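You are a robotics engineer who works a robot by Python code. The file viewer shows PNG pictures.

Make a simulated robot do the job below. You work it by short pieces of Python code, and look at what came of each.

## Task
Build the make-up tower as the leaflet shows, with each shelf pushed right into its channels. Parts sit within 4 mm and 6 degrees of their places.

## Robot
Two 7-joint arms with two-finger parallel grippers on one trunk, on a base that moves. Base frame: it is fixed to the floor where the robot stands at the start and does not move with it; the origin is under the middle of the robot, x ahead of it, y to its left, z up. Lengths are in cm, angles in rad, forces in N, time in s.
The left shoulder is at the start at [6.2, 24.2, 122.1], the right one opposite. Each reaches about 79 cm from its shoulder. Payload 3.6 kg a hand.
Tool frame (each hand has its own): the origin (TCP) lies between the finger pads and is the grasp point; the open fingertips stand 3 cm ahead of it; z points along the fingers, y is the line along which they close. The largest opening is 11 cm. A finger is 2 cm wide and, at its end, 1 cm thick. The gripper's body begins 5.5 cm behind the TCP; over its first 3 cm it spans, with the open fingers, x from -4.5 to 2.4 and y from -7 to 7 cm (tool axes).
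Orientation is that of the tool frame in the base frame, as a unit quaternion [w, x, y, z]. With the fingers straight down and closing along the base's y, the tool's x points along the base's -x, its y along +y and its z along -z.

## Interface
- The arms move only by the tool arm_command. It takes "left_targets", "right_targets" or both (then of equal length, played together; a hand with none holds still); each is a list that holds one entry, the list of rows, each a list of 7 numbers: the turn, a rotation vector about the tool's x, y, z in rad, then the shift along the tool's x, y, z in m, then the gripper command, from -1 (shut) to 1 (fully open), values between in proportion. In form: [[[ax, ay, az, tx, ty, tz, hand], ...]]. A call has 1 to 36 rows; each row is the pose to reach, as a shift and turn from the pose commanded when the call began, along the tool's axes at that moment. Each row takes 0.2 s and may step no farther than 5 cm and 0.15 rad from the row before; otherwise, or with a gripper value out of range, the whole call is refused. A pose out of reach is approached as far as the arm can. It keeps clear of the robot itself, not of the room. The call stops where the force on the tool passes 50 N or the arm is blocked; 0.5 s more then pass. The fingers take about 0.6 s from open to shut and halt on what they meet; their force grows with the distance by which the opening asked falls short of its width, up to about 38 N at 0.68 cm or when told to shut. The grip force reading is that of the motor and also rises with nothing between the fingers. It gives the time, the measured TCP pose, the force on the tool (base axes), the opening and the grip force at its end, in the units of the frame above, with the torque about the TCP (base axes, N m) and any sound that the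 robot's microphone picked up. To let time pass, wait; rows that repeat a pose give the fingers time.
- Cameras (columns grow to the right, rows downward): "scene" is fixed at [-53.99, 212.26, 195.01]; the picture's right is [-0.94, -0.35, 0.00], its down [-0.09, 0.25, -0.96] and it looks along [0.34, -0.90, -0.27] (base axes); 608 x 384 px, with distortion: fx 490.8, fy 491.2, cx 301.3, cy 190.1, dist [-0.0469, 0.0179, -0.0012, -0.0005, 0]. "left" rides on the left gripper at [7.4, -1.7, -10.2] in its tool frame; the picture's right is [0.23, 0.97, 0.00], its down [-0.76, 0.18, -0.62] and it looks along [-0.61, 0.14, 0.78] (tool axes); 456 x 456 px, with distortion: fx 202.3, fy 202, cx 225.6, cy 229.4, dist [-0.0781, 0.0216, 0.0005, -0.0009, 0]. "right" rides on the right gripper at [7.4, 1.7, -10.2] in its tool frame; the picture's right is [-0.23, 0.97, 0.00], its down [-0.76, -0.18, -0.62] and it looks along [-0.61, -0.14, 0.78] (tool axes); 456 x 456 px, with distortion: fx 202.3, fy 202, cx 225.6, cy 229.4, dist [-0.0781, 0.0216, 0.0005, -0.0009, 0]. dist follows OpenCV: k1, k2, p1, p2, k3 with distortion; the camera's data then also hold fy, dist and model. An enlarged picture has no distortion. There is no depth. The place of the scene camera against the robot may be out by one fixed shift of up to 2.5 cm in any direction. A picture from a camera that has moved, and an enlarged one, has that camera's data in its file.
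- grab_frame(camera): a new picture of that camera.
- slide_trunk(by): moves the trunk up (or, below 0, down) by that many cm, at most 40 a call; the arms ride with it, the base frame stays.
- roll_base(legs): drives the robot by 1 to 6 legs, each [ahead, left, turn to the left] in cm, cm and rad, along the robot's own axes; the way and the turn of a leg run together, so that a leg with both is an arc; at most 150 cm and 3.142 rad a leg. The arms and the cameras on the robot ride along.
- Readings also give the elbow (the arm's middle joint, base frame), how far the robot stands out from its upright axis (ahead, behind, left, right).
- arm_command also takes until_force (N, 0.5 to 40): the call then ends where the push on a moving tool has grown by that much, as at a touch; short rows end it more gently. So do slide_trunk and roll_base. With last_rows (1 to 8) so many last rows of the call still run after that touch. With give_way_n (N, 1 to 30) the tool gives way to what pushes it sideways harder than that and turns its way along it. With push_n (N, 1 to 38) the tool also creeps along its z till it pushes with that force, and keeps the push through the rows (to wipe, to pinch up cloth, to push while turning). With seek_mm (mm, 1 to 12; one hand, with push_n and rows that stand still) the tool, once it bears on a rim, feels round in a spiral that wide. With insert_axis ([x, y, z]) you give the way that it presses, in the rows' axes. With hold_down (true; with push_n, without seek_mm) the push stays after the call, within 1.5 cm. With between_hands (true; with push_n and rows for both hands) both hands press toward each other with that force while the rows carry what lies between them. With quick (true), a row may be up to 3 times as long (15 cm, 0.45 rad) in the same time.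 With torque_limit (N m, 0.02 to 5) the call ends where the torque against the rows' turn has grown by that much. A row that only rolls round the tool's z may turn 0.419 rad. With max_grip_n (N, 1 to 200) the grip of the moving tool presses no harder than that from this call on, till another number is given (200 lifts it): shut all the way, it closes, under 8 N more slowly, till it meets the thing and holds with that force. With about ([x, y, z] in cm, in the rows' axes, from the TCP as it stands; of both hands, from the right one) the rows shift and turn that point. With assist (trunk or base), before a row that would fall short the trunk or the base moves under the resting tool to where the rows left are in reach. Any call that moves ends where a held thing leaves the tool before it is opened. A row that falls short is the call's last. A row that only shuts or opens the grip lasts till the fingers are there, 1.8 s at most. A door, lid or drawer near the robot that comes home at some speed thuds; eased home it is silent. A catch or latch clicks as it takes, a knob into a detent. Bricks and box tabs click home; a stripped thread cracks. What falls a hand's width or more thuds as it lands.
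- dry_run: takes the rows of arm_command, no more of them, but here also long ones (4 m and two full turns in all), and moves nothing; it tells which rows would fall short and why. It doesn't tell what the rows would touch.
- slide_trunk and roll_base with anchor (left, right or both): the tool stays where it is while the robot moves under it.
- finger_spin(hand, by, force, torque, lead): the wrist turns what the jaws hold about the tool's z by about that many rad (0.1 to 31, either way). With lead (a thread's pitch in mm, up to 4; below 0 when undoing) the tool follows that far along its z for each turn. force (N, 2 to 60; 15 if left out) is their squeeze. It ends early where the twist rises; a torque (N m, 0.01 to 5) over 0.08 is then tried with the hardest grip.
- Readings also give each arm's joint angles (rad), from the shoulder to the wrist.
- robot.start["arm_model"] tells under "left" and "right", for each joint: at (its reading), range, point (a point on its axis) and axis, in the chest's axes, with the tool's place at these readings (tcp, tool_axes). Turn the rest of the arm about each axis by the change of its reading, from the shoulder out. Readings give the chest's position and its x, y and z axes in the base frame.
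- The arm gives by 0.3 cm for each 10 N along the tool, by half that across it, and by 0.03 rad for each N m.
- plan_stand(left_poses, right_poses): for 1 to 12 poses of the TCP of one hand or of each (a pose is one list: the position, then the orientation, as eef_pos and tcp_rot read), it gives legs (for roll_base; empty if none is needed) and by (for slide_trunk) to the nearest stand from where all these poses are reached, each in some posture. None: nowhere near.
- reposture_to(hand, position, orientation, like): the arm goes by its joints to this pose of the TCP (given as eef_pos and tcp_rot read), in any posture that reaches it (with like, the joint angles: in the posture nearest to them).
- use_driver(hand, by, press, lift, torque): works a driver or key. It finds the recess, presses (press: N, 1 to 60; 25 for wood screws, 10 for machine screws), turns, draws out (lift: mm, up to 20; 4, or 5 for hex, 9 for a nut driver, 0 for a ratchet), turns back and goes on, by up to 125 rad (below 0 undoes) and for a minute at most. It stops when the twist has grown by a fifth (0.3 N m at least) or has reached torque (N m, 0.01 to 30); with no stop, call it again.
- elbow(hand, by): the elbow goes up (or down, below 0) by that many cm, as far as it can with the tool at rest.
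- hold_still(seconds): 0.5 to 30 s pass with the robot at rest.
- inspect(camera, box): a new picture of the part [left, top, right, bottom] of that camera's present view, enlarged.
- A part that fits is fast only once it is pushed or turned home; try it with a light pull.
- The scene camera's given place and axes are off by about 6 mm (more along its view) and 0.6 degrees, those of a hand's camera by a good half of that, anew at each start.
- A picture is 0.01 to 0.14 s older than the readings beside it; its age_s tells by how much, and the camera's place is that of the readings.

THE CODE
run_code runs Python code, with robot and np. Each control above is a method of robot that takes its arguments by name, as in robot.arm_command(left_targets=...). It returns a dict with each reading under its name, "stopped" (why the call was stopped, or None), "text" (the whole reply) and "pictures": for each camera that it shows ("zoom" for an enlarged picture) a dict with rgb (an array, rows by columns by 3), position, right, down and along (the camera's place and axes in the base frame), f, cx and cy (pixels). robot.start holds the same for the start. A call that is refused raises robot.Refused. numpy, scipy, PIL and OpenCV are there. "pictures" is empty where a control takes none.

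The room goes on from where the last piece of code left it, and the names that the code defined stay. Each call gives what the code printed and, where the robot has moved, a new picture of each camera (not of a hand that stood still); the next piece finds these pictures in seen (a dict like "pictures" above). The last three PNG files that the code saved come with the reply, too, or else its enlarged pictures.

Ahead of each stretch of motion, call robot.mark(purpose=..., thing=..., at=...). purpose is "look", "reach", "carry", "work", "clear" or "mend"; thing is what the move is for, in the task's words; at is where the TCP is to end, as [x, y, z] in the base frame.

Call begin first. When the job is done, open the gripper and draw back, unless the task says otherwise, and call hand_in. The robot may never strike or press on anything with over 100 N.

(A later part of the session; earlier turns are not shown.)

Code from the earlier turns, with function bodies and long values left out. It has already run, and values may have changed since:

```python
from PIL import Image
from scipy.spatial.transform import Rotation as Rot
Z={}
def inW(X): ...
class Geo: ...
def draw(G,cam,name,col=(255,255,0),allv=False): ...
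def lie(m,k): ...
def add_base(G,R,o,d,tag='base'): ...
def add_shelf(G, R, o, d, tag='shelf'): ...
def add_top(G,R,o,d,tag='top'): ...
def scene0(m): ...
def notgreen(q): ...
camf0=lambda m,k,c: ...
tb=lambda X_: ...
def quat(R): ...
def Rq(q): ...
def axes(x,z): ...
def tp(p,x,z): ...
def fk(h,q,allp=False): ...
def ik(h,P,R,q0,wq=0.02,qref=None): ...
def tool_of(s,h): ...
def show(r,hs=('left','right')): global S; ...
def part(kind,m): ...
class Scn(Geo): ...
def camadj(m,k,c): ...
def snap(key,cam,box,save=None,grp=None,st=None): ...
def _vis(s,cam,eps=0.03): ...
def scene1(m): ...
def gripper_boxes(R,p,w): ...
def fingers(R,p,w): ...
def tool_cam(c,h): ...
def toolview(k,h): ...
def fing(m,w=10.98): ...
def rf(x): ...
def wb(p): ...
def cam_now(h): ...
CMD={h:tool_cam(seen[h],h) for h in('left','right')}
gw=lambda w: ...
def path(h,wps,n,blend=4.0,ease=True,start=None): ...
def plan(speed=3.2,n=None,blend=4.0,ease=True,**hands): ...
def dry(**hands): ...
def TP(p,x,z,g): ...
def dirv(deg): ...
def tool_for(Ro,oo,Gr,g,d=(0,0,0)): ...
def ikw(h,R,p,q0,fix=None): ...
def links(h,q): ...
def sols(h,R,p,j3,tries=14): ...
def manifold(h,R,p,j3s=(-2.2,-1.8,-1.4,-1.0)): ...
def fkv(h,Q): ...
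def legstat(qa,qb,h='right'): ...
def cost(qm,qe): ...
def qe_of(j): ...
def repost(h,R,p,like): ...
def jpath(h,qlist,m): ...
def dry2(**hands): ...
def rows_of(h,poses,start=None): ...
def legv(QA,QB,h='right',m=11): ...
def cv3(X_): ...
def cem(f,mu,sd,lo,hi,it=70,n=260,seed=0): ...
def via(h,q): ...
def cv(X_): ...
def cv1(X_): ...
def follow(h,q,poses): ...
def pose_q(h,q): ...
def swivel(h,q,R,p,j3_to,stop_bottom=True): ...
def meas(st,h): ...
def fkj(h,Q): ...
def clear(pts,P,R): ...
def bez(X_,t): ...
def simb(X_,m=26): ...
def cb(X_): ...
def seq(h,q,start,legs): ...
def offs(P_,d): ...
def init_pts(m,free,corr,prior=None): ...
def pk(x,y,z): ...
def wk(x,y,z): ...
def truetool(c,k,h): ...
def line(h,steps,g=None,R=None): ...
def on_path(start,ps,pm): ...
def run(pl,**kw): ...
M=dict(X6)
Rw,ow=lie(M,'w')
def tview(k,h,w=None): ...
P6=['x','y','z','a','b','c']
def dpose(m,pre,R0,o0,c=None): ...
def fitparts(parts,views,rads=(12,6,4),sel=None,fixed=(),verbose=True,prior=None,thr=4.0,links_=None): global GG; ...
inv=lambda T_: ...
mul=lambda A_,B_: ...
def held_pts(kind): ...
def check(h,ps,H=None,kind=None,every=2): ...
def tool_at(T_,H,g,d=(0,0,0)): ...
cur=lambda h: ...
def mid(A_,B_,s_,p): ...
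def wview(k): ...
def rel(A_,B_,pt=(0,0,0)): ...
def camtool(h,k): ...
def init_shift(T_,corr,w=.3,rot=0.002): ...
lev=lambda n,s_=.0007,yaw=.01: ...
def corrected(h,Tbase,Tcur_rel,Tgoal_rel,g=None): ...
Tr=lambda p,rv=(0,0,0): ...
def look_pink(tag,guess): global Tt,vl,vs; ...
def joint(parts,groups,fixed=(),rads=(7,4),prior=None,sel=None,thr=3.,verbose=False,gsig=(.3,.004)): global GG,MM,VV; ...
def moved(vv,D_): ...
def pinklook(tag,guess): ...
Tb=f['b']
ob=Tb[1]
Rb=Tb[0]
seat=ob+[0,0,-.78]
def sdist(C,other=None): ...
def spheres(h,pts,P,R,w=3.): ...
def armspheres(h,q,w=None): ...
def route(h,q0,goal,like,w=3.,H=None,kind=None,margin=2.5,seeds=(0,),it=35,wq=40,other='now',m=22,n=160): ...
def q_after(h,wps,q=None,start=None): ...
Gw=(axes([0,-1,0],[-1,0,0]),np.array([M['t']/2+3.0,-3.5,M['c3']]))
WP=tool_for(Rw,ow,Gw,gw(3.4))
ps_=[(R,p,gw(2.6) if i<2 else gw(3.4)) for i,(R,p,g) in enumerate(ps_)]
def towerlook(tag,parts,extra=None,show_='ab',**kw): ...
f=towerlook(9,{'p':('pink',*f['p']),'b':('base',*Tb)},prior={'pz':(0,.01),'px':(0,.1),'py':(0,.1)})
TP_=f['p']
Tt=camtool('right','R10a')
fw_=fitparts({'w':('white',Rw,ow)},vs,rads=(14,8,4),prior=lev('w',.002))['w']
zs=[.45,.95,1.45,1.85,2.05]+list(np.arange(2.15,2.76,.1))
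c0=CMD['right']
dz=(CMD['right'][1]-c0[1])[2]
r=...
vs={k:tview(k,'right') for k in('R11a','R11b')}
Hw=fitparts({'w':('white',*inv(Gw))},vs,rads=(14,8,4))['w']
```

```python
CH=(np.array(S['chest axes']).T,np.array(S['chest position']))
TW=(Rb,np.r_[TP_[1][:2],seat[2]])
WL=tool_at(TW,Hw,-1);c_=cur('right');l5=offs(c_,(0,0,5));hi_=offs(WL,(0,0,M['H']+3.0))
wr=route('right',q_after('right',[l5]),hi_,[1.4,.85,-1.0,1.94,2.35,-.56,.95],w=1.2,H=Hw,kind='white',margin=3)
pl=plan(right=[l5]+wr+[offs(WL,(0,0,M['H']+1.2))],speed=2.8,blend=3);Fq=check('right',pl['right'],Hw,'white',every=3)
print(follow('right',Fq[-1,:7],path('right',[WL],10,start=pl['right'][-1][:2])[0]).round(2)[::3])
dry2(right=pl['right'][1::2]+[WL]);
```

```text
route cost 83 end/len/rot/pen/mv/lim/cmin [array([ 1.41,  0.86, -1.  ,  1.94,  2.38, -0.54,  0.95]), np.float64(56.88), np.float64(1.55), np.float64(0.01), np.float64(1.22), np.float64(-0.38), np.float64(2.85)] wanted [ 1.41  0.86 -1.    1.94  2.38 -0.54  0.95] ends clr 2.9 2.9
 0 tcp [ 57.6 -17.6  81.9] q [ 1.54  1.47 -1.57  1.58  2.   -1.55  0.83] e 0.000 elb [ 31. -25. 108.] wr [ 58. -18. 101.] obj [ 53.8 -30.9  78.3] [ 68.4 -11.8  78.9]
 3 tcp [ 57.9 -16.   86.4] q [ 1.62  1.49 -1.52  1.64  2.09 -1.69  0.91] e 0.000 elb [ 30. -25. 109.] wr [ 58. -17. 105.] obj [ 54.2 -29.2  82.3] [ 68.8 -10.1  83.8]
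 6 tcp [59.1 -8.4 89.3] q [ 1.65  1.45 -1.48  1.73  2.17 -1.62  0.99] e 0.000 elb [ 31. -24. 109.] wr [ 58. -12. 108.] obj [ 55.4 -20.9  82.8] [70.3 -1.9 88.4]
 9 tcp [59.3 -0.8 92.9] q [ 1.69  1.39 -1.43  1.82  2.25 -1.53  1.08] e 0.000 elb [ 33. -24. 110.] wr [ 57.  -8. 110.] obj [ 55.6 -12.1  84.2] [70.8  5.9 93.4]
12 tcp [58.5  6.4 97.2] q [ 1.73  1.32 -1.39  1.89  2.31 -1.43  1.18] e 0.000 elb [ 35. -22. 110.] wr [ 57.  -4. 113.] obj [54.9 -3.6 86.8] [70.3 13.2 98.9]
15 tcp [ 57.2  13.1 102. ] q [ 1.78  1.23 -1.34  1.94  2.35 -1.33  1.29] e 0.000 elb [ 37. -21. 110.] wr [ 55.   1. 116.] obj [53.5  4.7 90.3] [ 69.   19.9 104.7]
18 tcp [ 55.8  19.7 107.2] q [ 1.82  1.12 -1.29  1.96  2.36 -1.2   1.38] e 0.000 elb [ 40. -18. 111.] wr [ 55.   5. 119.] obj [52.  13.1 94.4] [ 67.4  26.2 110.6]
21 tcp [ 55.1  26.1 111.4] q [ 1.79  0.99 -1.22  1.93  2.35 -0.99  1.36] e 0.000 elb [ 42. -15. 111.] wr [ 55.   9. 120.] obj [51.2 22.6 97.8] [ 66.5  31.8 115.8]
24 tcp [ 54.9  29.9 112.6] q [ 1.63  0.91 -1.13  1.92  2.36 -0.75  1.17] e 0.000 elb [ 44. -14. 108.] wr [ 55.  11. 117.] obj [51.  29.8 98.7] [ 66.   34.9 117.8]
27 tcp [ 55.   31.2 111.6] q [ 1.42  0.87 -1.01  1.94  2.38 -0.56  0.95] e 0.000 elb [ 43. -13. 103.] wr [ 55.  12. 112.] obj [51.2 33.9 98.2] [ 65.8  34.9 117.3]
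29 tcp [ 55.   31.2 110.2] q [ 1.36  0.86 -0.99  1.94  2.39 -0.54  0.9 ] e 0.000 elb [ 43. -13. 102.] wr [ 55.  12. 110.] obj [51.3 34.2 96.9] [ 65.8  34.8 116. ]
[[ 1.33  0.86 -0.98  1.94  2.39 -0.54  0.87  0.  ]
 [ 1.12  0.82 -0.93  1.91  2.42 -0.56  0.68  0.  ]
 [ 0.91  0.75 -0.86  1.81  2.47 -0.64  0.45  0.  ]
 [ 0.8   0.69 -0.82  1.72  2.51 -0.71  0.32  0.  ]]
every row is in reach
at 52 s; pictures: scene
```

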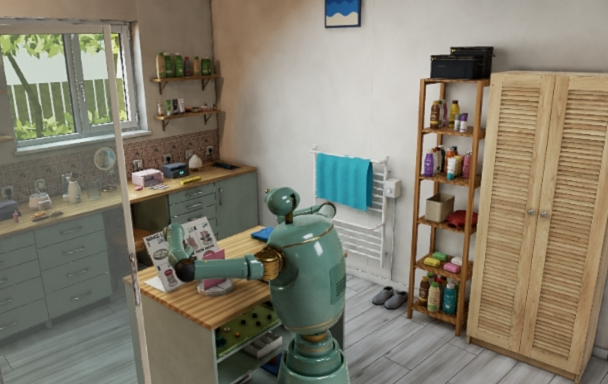

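```python
robot.mark(purpose='carry',thing='white panel',at=[float(x) for x in WL[1]])
r=run(pl)
snap('R12a','right',[0,100,220,340],'a.png');snap('R12b','right',[170,80,340,290]);snap('S12','scene',[188,215,244,270],'b.png');snap('R12c','right',[0,200,130,330],'c.png');
```

```text
right cmd [ 55.013  31.231 110.215] meas-cmd [-0.091  0.025 -0.014] [-0.005 -0.002  0.001]
t 58.1 stopped: None
right uvz [ 54.939  31.284 110.18 ] F [ 0.402 -0.811 -1.1  ] T [-0.057  0.011 -0.02 ] w 1.18 g 38.1 q [1.36, 0.862, -0.991, 1.957, 2.37, -0.536, 0.913] elb [ 43. -13. 102.]
  > right joints allow a turn about the tool's z of: [2.443, -4.538]
at 58 s; pictures: scene, right, a.png, b.png, c.png
```

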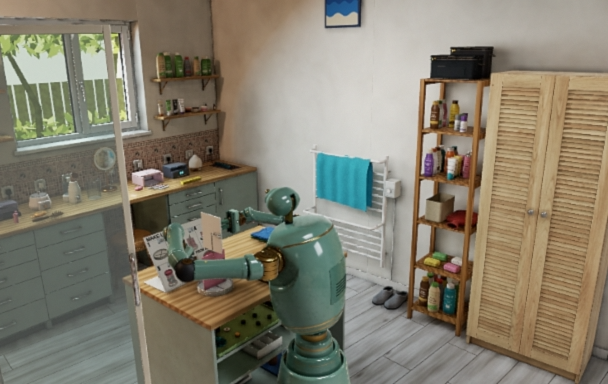

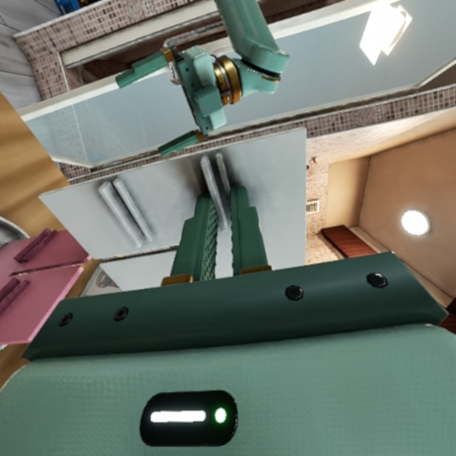

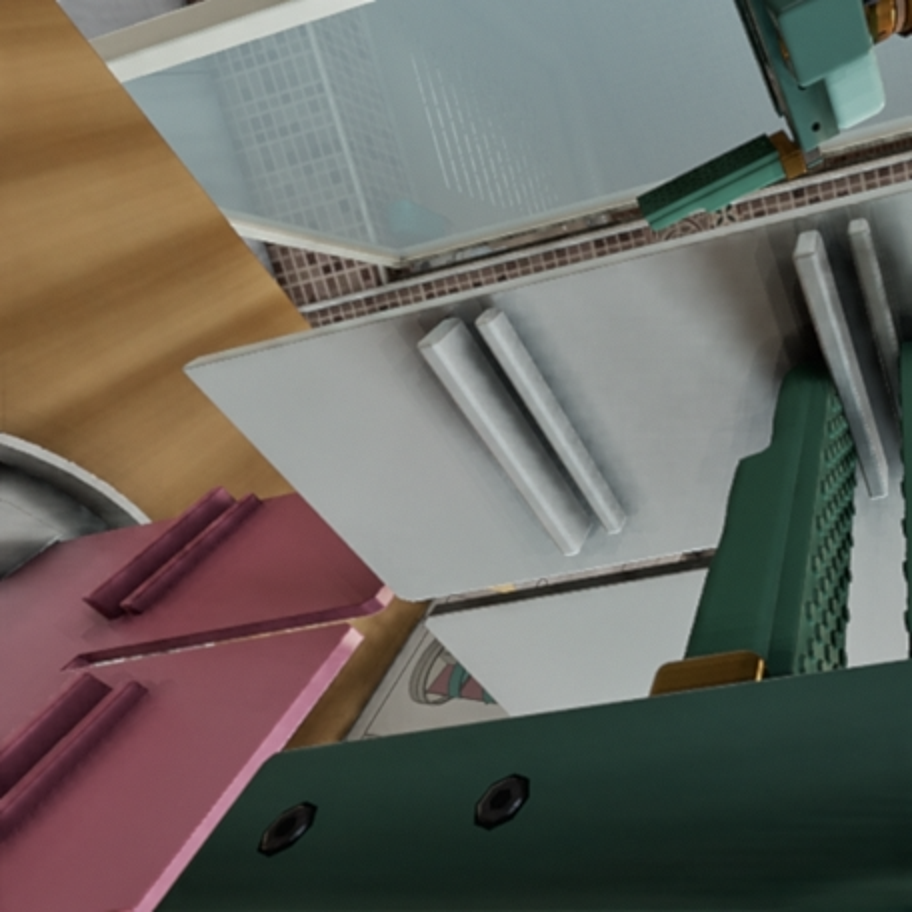

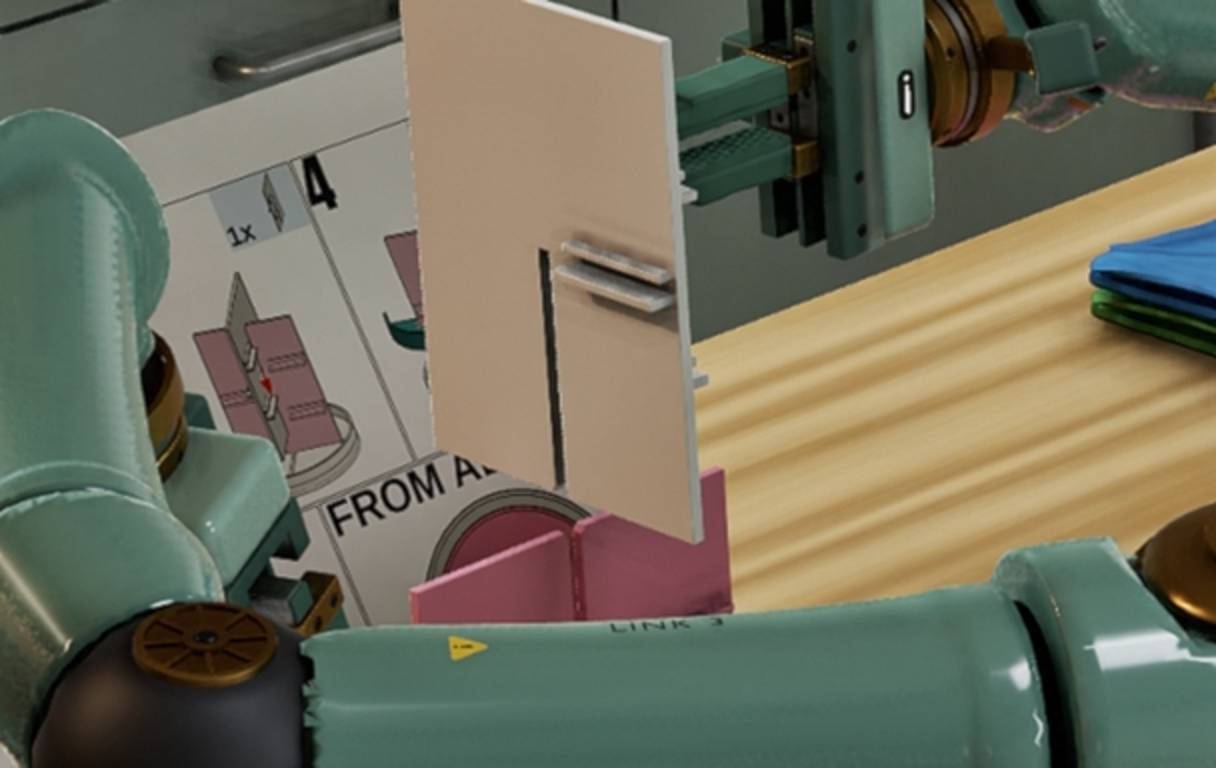

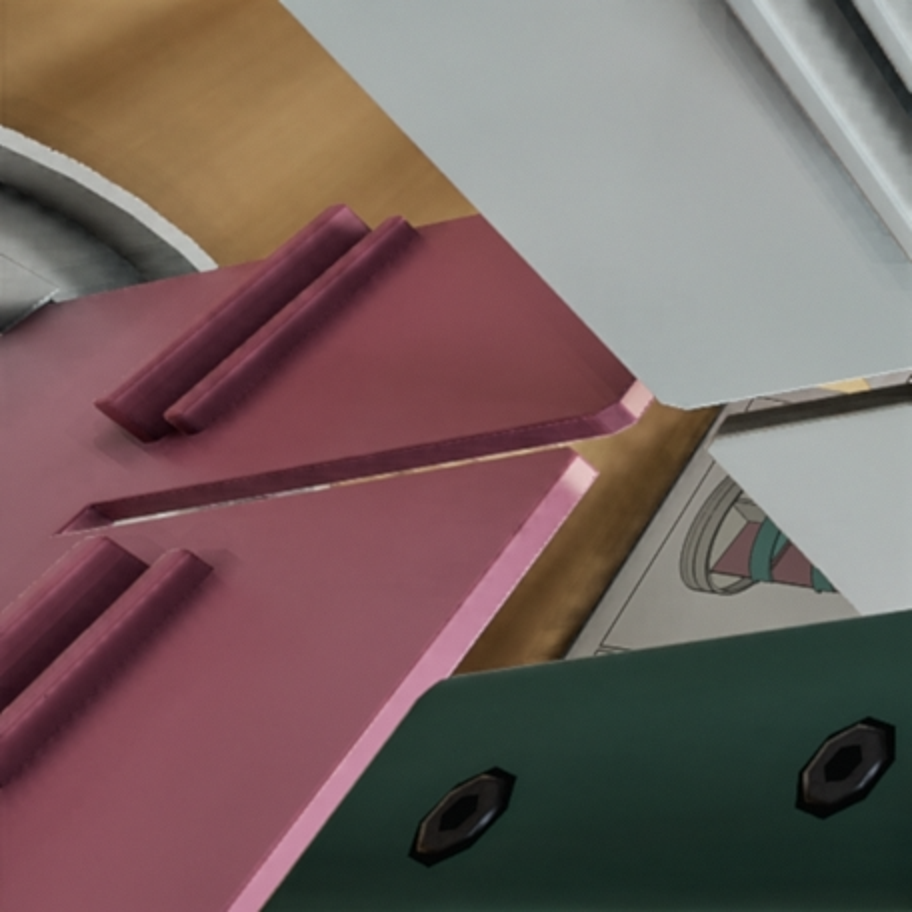

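```python
def armocc(h):
    L_=links(h,S[h+'_joint angles'])[0];out=[]
    for a,b in((L_[1],L_[3]),(L_[3],L_[5])):
        d=b-a;n=np.linalg.norm(d);out.append((axes([.31,.57,.76],d),a,np.array([-5.2,-5.2,-5.]),np.array([5.2,5.2,n+5])))
    return out
def sview(k):
    q=wview(k);q['occ']=list(q['occ'])+armocc('left')+armocc('right');return q
def whitelook(tag,guess=None,rads=(12,7,4),sbox=[188,215,244,270]):
    global Hw
    snap(f'R{tag}a','right',[0,100,220,340]);snap(f'R{tag}b','right',[170,80,340,290]);snap(f'R{tag}c','right',[0,200,130,330]);snap(f'S{tag}','scene',sbox);snap(f'S{tag}b','scene',[192,268,240,302])
    snap(f'L{tag}a','left',[150,150,265,260],grp='n2L');snap(f'L{tag}b','left',[150,200,270,290],grp='n2L')
    Tt=camtool('right',f'R{tag}a');vs={k:wview(k) for k in[f'R{tag}{x}' for x in'abc']}
    Tw=fitparts({'w':('white',*mul(Tt,Hw)),'p':('pink',*TP_)},{k:vs[k] for k in list(vs)[:2]},rads=(14,7,4),verbose=False,fixed=('p',),sel=lambda k,t,P:np.char.startswith(t,'w:')&(P[:,2]>77.7))['w']
    print('in hand change',*rel(mul(Tt,Hw),Tw));Hw=mul(inv(Tt),Tw)
    if guess is not None: D_=mul(mul(Tb,guess),inv(Tw));vs=moved(vs,D_);Tw=mul(Tb,guess)
    g={'R':(vs,Tw[1]),'S':({k:sview(k) for k in(f'S{tag}',f'S{tag}b')},ob),'L':({k:wview(k) for k in[f'L{tag}{x}' for x in'ab']},ob)}
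    pr={**lev('b'),'bz':(0,.005),'pz':(0,.01),'px':(0,.1),'py':(0,.1),**{g_+k:(0,.005 if k in'xyz' else .0003) for g_ in'LS' for k in P6}}
    f=joint({'w':('white',*Tw),'p':('pink',*TP_),'b':('base',*Tb)},g,rads=rads,prior=pr,sel=lambda k,t,P:~(~np.char.startswith(t,'b:')&(P[:,2]<77.6)),verbose=True)
    print('white in base',*rel(Tb,f['w']),'\npink in base',*rel(Tb,f['p']),'\nwhite in pink',*rel(f['p'],f['w']),'\nbase',*rel(Tb,f['b']))
    draw(GG,VV[f'R{tag}a'],'a.png');draw(GG,VV[f'S{tag}'],'b.png');draw(GG,VV[f'L{tag}b'],'c.png');return f
f=whitelook(12)
```

```text
in hand change [ 0.039 -0.059 -0.002] [-0.005 -0.003 -0.   ]
wx=0.0820(0.014) wy=0.1769(0.020) wz=0.2496(0.012) wa=-0.0008(0.001) wb=0.0010(0.001) wc=0.0026(0.001) px=0.0106(0.006) py=0.1026(0.012) pz=0.0316(0.006) pa=-0.0004(0.001) pb=-0.0003(0.000) pc=0.0011(0.000) bx=0.0033(0.005) by=-0.0019(0.009) bz=-0.0011(0.004) ba=0.0001(0.000) bb=0.0001(0.000) bc=0.0011(0.001) Rx=0.0639(0.011) Ry=0.1662(0.014) Rz=0.2449(0.012) Ra=-0.0012(0.001) Rb=0.0019(0.001) Rc=0.0019(0.001) Sx=-0.0053(0.005) Sy=-0.0009(0.005) Sz=-0.0049(0.004) Sa=0.0000(0.000) Sb=-0.0003(0.000) Sc=-0.0001(0.000) Lx=0.0053(0.005) Ly=0.0006(0.005) Lz=-0.0019(0.004) La=-0.0000(0.000) Lb=0.0003(0.000) Lc=0.0001(0.000)
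{'R12a': (358, 0.63), 'R12b': (98, 0.58), 'R12c': (183, 0.63), 'S12': (236, 0.66), 'S12b': (59, 0.7), 'L12a': (398, 0.47), 'L12b': (368, 0.45)}
white in base [-0.09  -0.189 19.734] [-0.004 -0.009  0.003] 
pink in base [-0.106 -0.072 -0.739] [ 0.001  0.001 -0.002] 
white in pink [ 0.005 -0.091 20.473] [-0.005 -0.01   0.005] 
base [ 0.001  0.004 -0.001] [-0.     0.     0.001]
at 58 s; pictures: a.png, b.png, c.png
```

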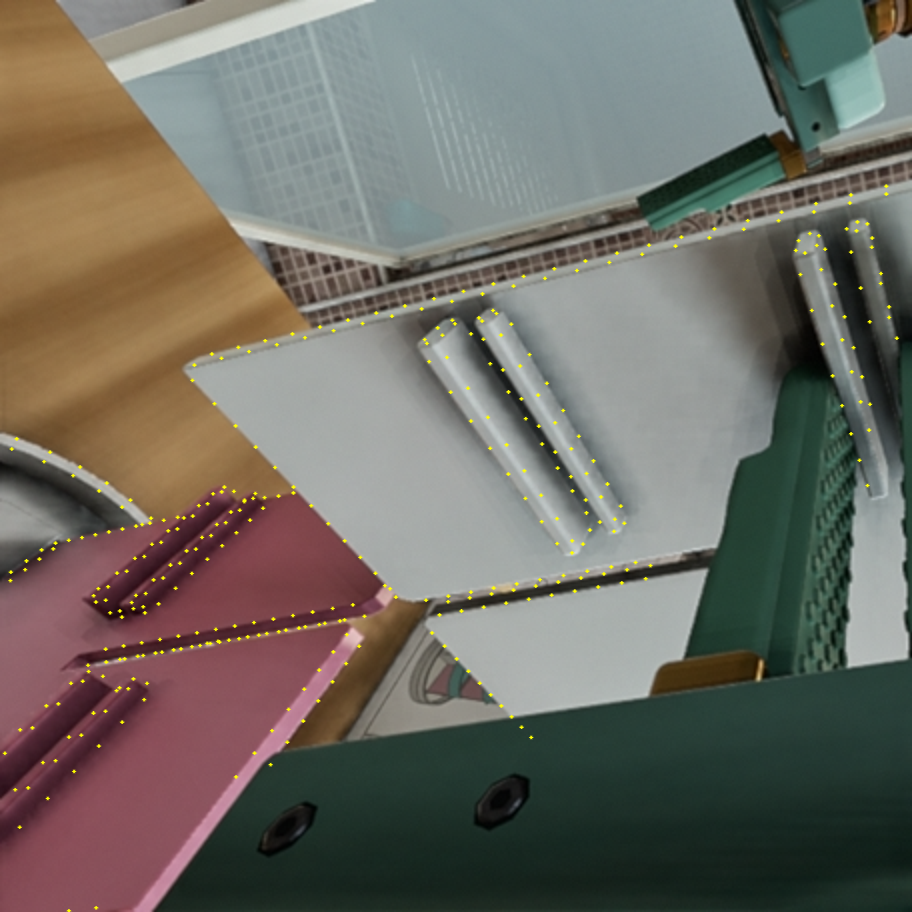

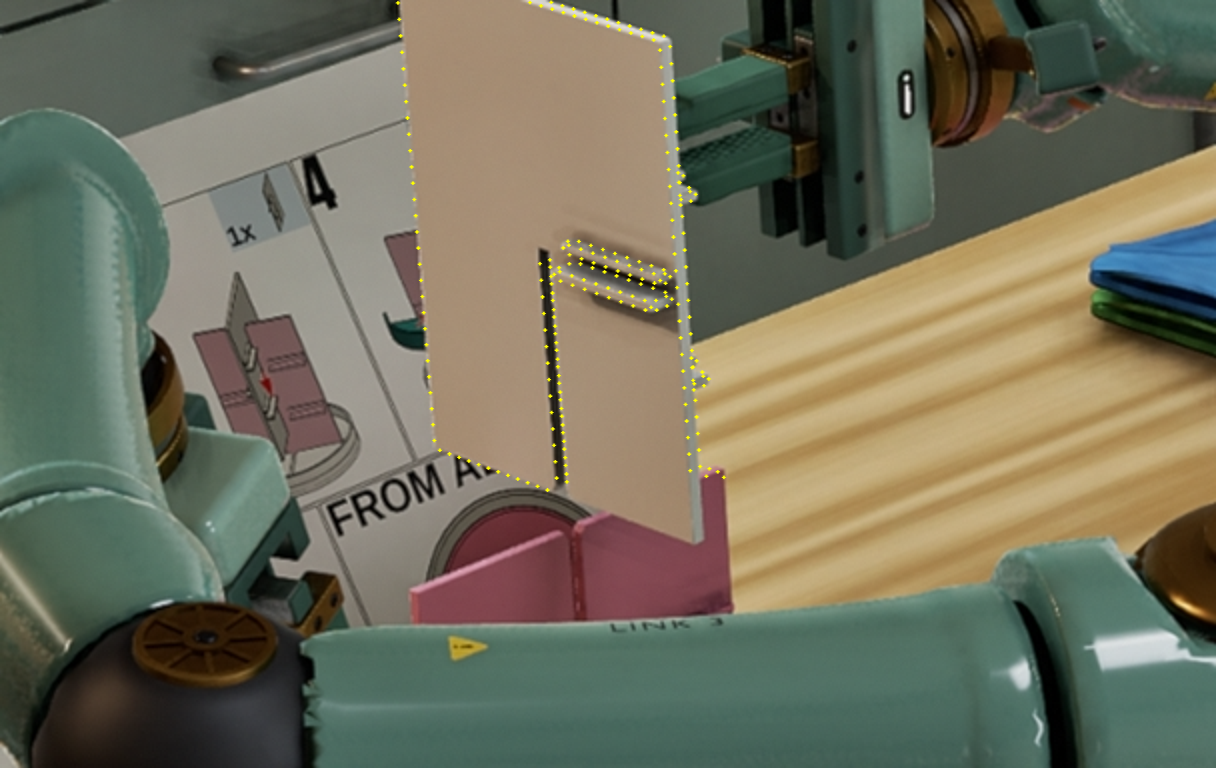

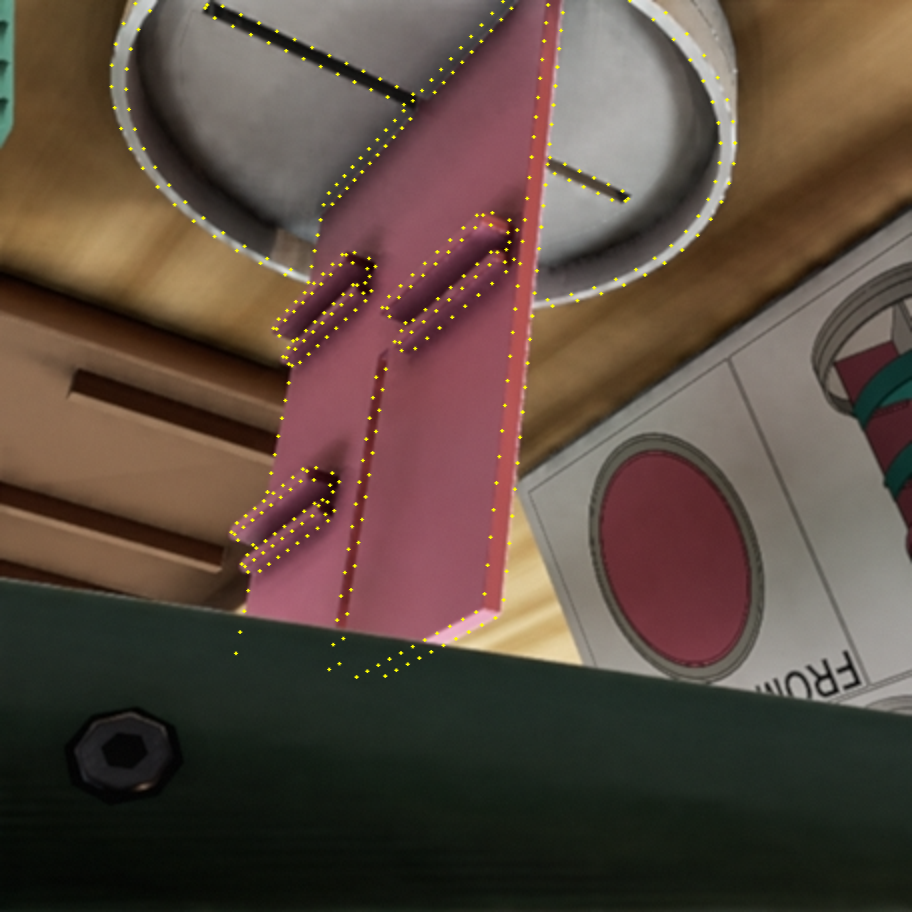

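```python
TP_=f['p'];Tpk=(Rb,TP_[1]);now=mul(inv(Tpk),f['w'])
robot.mark(purpose='carry',thing='white panel',at=[float(x) for x in WL[1]])
g1=corrected('right',Tpk,now,Tr([0,0,19.6]));g2=corrected('right',Tpk,now,Tr([0,0,10.1]))
ps=path('right',[g1],3,ease=False)[0]+path('right',[g2],19,ease=False,start=g1[:2])[0]
r=run({'right':ps},until_force=2.5)
f=whitelook(13,mul(inv(Tb),mul(Tpk,Tr([0,0,10.1]))) if not r['stopped'] else None,sbox=[188,230,244,275])
```

```text
right cmd [55.068 31.141 99.798] meas-cmd [-0.06  -0.13   0.115] [-0.003  0.002  0.004]
t 63.0 stopped: None
right uvz [54.948 31.053 99.97 ] F [ 0.17   0.701 -0.8  ] T [-0.067  0.008 -0.01 ] w 1.18 g 38.1 q [1.016, 0.794, -0.871, 1.895, 2.412, -0.593, 0.611] elb [ 40. -12.  95.]
  > right joints allow a turn about the tool's z of: [2.793, -4.189]
in hand change [ 0.051 -0.002 -0.004] [-0.001 -0.003 -0.004]
wx=0.0225(0.007) wy=-0.0726(0.012) wz=-0.0480(0.006) wa=0.0019(0.001) wb=0.0020(0.000) wc=0.0030(0.001) px=-0.0151(0.006) py=-0.0779(0.010) pz=-0.0172(0.006) pa=-0.0028(0.001) pb=0.0065(0.000) pc=0.0026(0.001) bx=-0.0054(0.005) by=0.0069(0.009) bz=0.0041(0.004) ba=0.0003(0.000) bb=0.0002(0.000) bc=0.0002(0.001) Rx=-0.0006(0.006) Ry=-0.0830(0.009) Rz=-0.0491(0.006) Ra=0.0018(0.001) Rb=0.0019(0.000) Rc=-0.0027(0.001) Sx=0.0007(0.005) Sy=0.0005(0.005) Sz=0.0015(0.004) Sa=0.0002(0.000) Sb=0.0001(0.000) Sc=-0.0000(0.000) Lx=-0.0007(0.005) Ly=-0.0003(0.005) Lz=-0.0013(0.004) La=-0.0003(0.000) Lb=-0.0002(0.000) Lc=0.0000(0.000)
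{'R13a': (312, 0.63), 'R13b': (107, 0.39), 'R13c': (124, 0.89), 'S13': (94, 0.57), 'S13b': (57, 0.85), 'L13a': (386, 0.45), 'L13b': (360, 0.45)}
white in base [-0.056 -0.05   9.313] [-0.003  0.001  0.003] 
pink in base [ 0.018 -0.108 -0.756] [-0.004 -0.004  0.001] 
white in pink [-0.031  0.019 10.069] [0.001 0.005 0.002] 
base [-0.005 -0.007  0.004] [-0.  0.  0.]
at 63 s; pictures: scene, right, a.png, b.png, c.png
```

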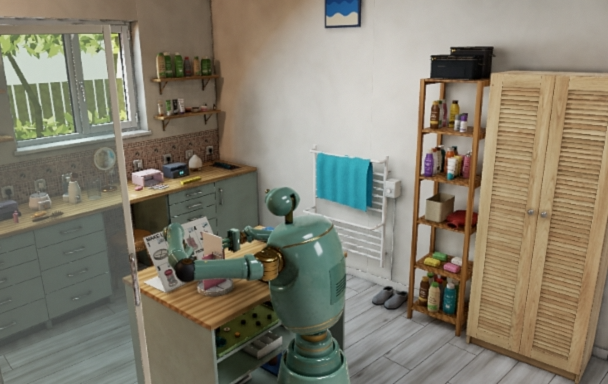

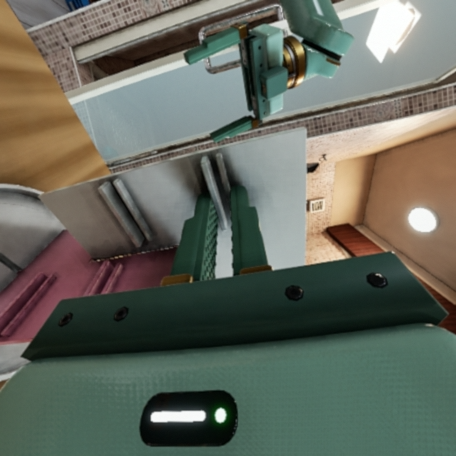

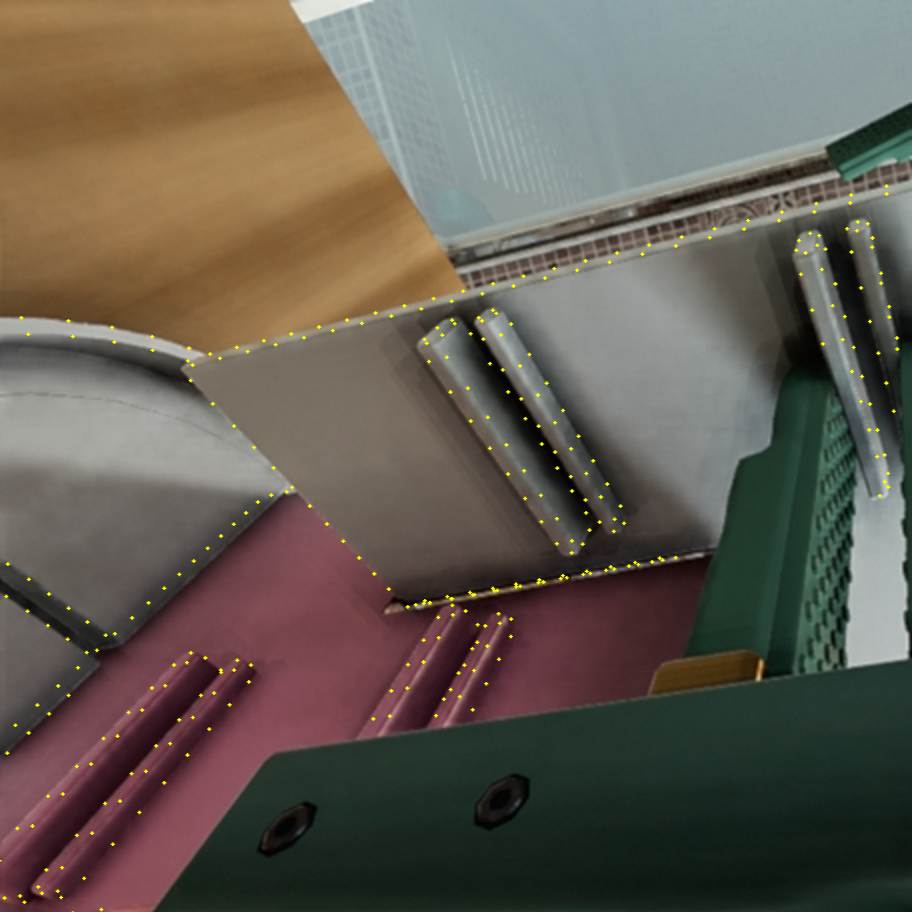

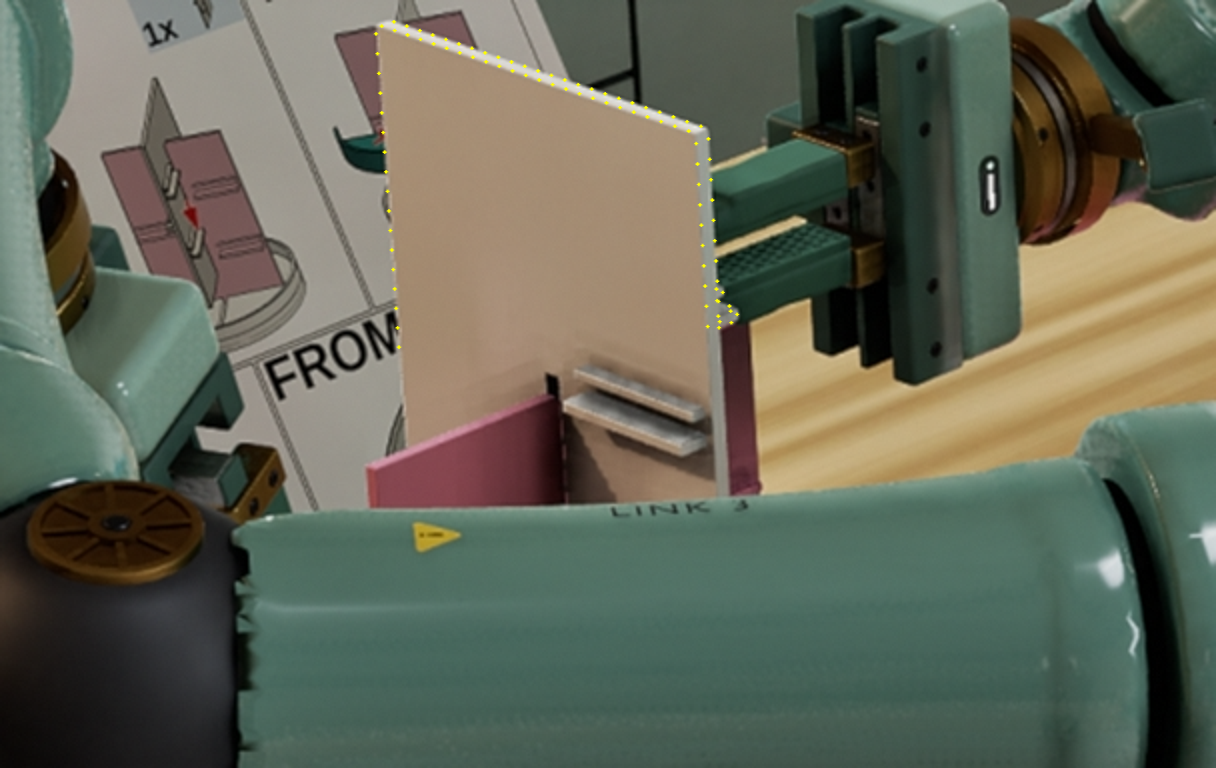

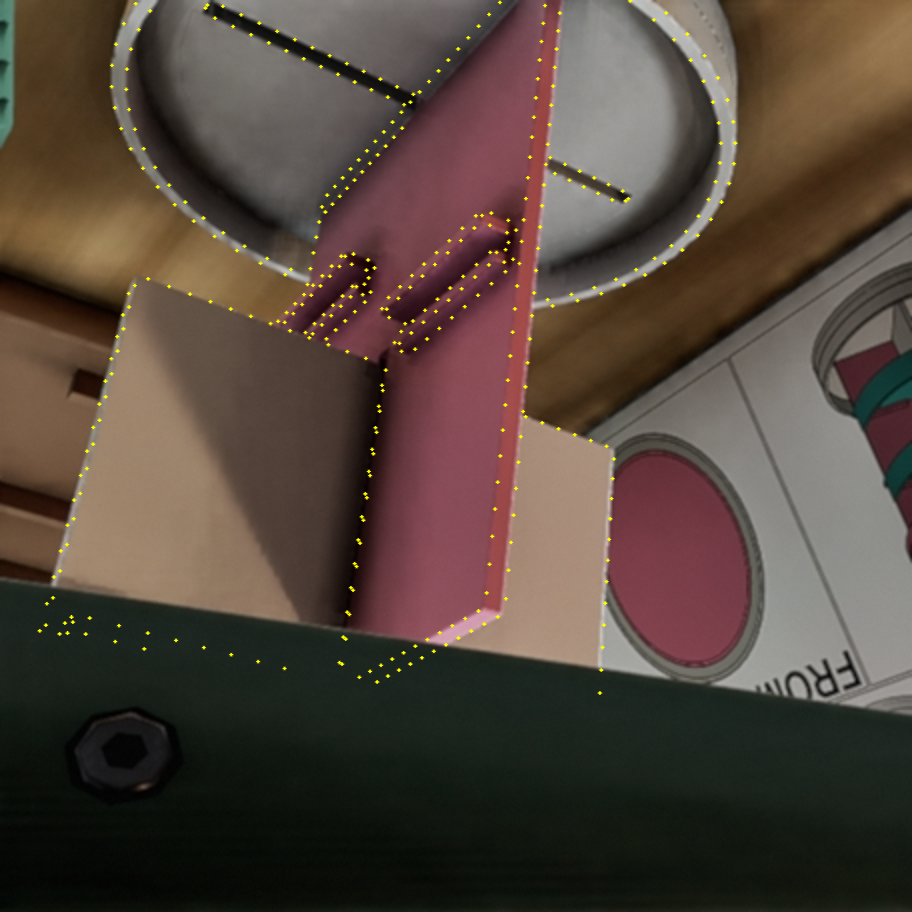

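```python
now=mul(inv(Tb),f['w'])
g1=corrected('right',Tb,now,Tr([-.04,-.05,8.2],[-.002,0,.002]));g2=corrected('right',Tb,now,Tr([-.02,-.02,.3]))
ps=path('right',[g1],5,ease=False)[0]+path('right',[g2],16,ease=False,start=g1[:2])[0]
robot.mark(purpose='work',thing='white panel',at=[float(x) for x in WL[1]])
r=run({'right':ps},until_force=3)
f=whitelook(14,Tr([-.02,-.02,.3]) if not r['stopped'] else None,sbox=[188,240,244,285]);Image.fromarray(Z['R14c']['rgb']).save('b.png');draw(GG,VV['L14a'],'c.png');
```

```text
right cmd [55.052 31.131 90.779] meas-cmd [-0.071 -0.066 -0.03 ] [ 0.003  0.    -0.001]
t 67.7 stopped: None
right uvz [55.081 31.07  90.82 ] F [-0.99  -0.787 -1.8  ] T [-0.051  0.024  0.   ] w 1.18 g 38.1 q [0.792, 0.691, -0.799, 1.751, 2.489, -0.695, 0.337] elb [ 37. -11.  90.]
  > right joints allow a turn about the tool's z of: [2.967, -4.014]
in hand change [-0.033 -0.015  0.006] [-0.   -0.    0.01]
wx=-0.0020(0.006) wy=0.0131(0.010) wz=-0.1000(0.005) wa=0.0034(0.001) wb=-0.0042(0.000) wc=-0.0030(0.001) px=0.0176(0.007) py=-0.0678(0.013) pz=-0.0203(0.006) pa=0.0050(0.001) pb=0.0019(0.001) pc=0.0040(0.001) bx=-0.0042(0.006) by=-0.0056(0.009) bz=0.0029(0.004) ba=-0.0002(0.001) bb=0.0001(0.000) bc=-0.0017(0.001) Rx=0.0252(0.007) Ry=0.0328(0.011) Rz=-0.0979(0.005) Ra=0.0018(0.001) Rb=-0.0031(0.001) Rc=-0.0015(0.001) Sx=-0.0002(0.005) Sy=0.0009(0.005) Sz=-0.0014(0.004) Sa=0.0000(0.000) Sb=-0.0001(0.000) Sc=-0.0000(0.000) Lx=0.0001(0.005) Ly=-0.0007(0.005) Lz=0.0036(0.004) La=-0.0000(0.000) Lb=0.0001(0.000) Lc=0.0000(0.000)
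{'R14a': (240, 0.63), 'R14b': (115, 0.6), 'R14c': (47, 0.23), 'S14': (30, 0.51), 'S14b': (54, 0.96), 'L14a': (371, 0.48), 'L14b': (344, 0.51)}
white in base [-0.076  0.     0.2  ] [ 0.003  0.005 -0.003] 
pink in base [-0.087 -0.066 -0.759] [-0.002  0.005  0.002] 
white in pink [0.007 0.063 0.959] [ 0.005 -0.    -0.005] 
base [ 0.007 -0.002  0.003] [ 0.    -0.    -0.002]
at 68 s; pictures: scene, right, a.png, b.png, c.png
```

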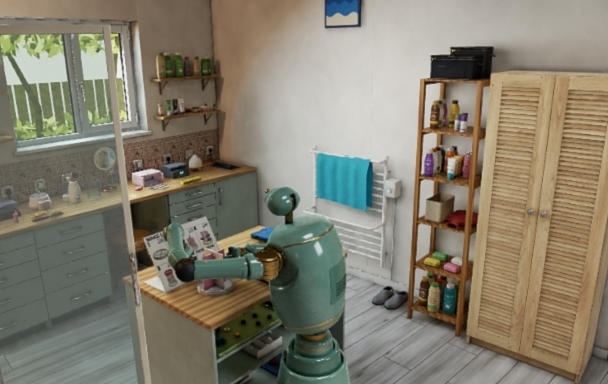

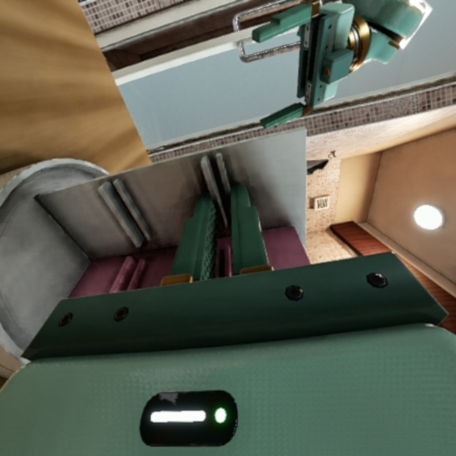

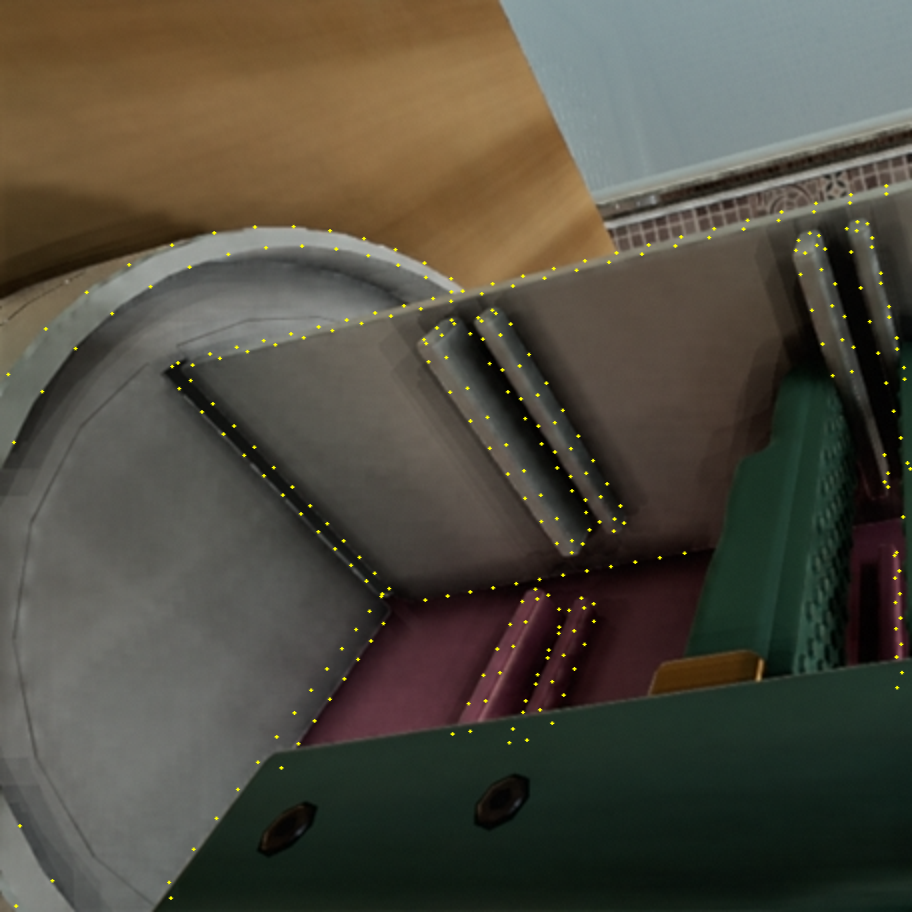

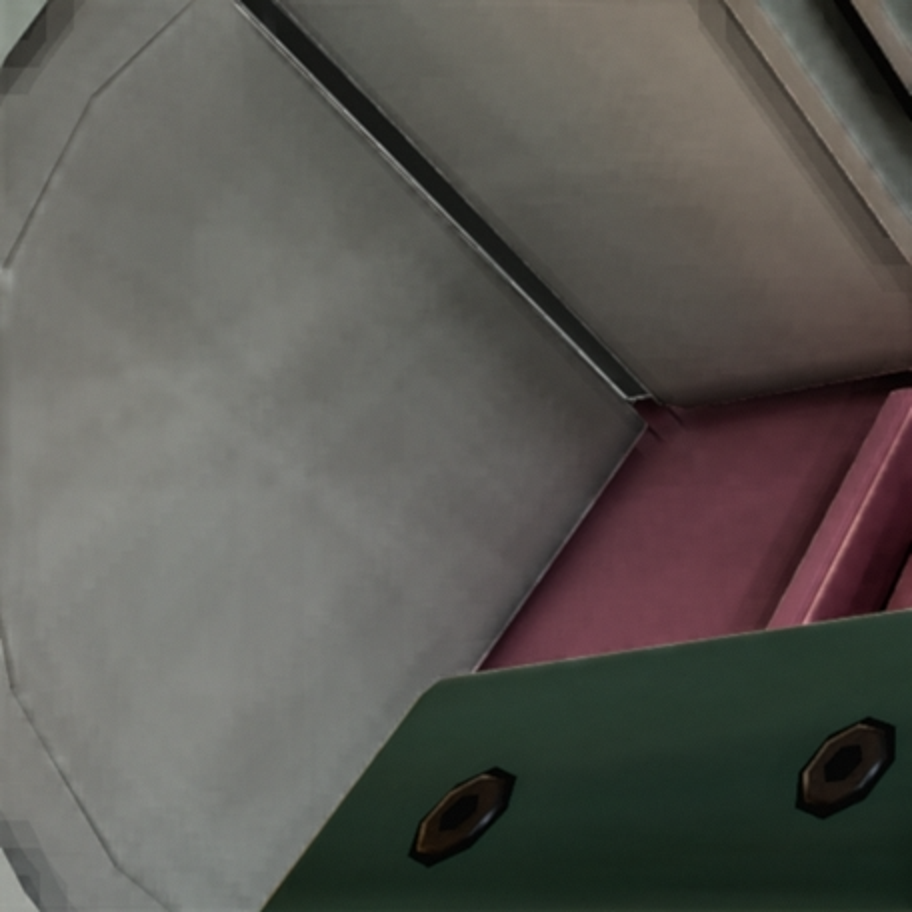

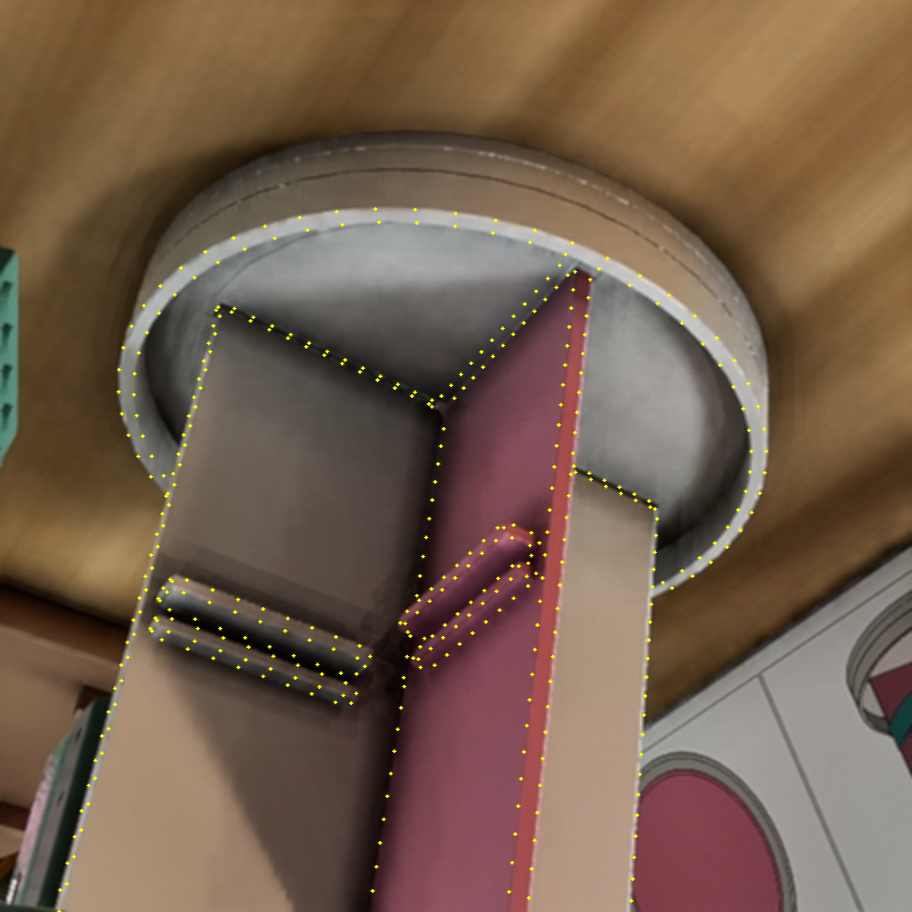

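```python
c0=CMD['right']
r=run({'right':line('right',[(0,-.06,-z) for z in np.arange(.05,1.45,.1)])},until_force=3.5)
c1=CMD['right'];print(tb(c1[1]-c0[1]))
if (c1[1]-c0[1])[2]<-.8:
    r=run({'right':line('right',[(0,0,-z) for z in (.08,.16,.24,.3)])},until_force=8)
f=whitelook(15,Tr([0,0,max(-.78,.2+(c1[1]-c0[1])[2])]),sbox=[188,240,244,285],rads=(7,4))
```

```text
right cmd [55.052 31.071 89.82 ] meas-cmd [ 0.02   0.069 -0.   ] [ 0.004 -0.    -0.001]
t 71.0 stopped: stopped in row 13 (right hand): the force on the tool changed by as much as was asked; the commanded pose now lies on the row's line, as far along as the tool got
right uvz [54.97  31.199 89.84 ] F [ 0.128 -0.06  -1.1  ] T [-0.029  0.021  0.04 ] w 1.18 g 37.5 q [0.771, 0.677, -0.787, 1.726, 2.498, -0.716, 0.312] elb [ 37. -10.  89.]
  > right joints allow a turn about the tool's z of: [2.967, -3.84]
  > stopped in row 13 (right hand): the force on the tool changed by as much as was asked; the commanded pose now lies on the row's line, as far along as the tool got
[-0.    -0.06  -0.959]
right cmd [55.052 31.071 89.52 ] meas-cmd [-0.085  0.065  0.318] [ 0.009 -0.001 -0.003]
t 71.9 stopped: None
right uvz [54.929 31.195 89.82 ] F [ 1.377 -1.733  5.4  ] T [0.007 0.098 0.   ] w 1.18 g 37.9 q [0.766, 0.672, -0.784, 1.723, 2.501, -0.719, 0.307] elb [ 36. -10.  89.]
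  > right joints allow a turn about the tool's z of: [2.967, -3.84]
in hand change [ 0.159 -0.039 -0.028] [-0.004 -0.017  0.004]
wx=-0.0042(0.005) wy=0.0006(0.009) wz=0.0038(0.006) wa=0.0002(0.001) wb=-0.0026(0.000) wc=-0.0045(0.001) px=-0.0052(0.007) py=-0.1251(0.012) pz=-0.0215(0.006) pa=0.0060(0.001) pb=0.0037(0.001) pc=0.0019(0.001) bx=-0.0014(0.006) by=0.0084(0.009) bz=0.0040(0.004) ba=0.0002(0.001) bb=0.0003(0.000) bc=-0.0023(0.001) Rx=-0.0066(0.008) Ry=-0.0218(0.012) Rz=-0.0074(0.006) Ra=-0.0049(0.001) Rb=0.0010(0.001) Rc=-0.0011(0.001) Sx=-0.0005(0.005) Sy=-0.0007(0.005) Sz=0.0009(0.004) Sa=0.0000(0.000) Sb=0.0000(0.000) Sc=0.0000(0.000) Lx=0.0006(0.005) Ly=0.0010(0.005) Lz=0.0004(0.004) La=-0.0000(0.000) Lb=-0.0001(0.000) Lc=-0.0000(0.000)
{'R15a': (230, 0.6), 'R15b': (112, 0.79), 'R15c': (41, 0.52), 'S15': (19, 0.49), 'S15b': (55, 0.86), 'L15a': (362, 0.51), 'L15b': (334, 0.55)}
white in base [-0.01   0.019 -0.755] [ 0.002  0.001 -0.005] 
pink in base [-0.028 -0.086 -0.76 ] [-0.004  0.005 -0.   ] 
white in pink [0.019 0.105 0.006] [ 0.007 -0.004 -0.004] 
base [-0.007 -0.004  0.004] [-0.     0.    -0.002]
at 72 s; pictures: scene, right, a.png, b.png, c.png
```

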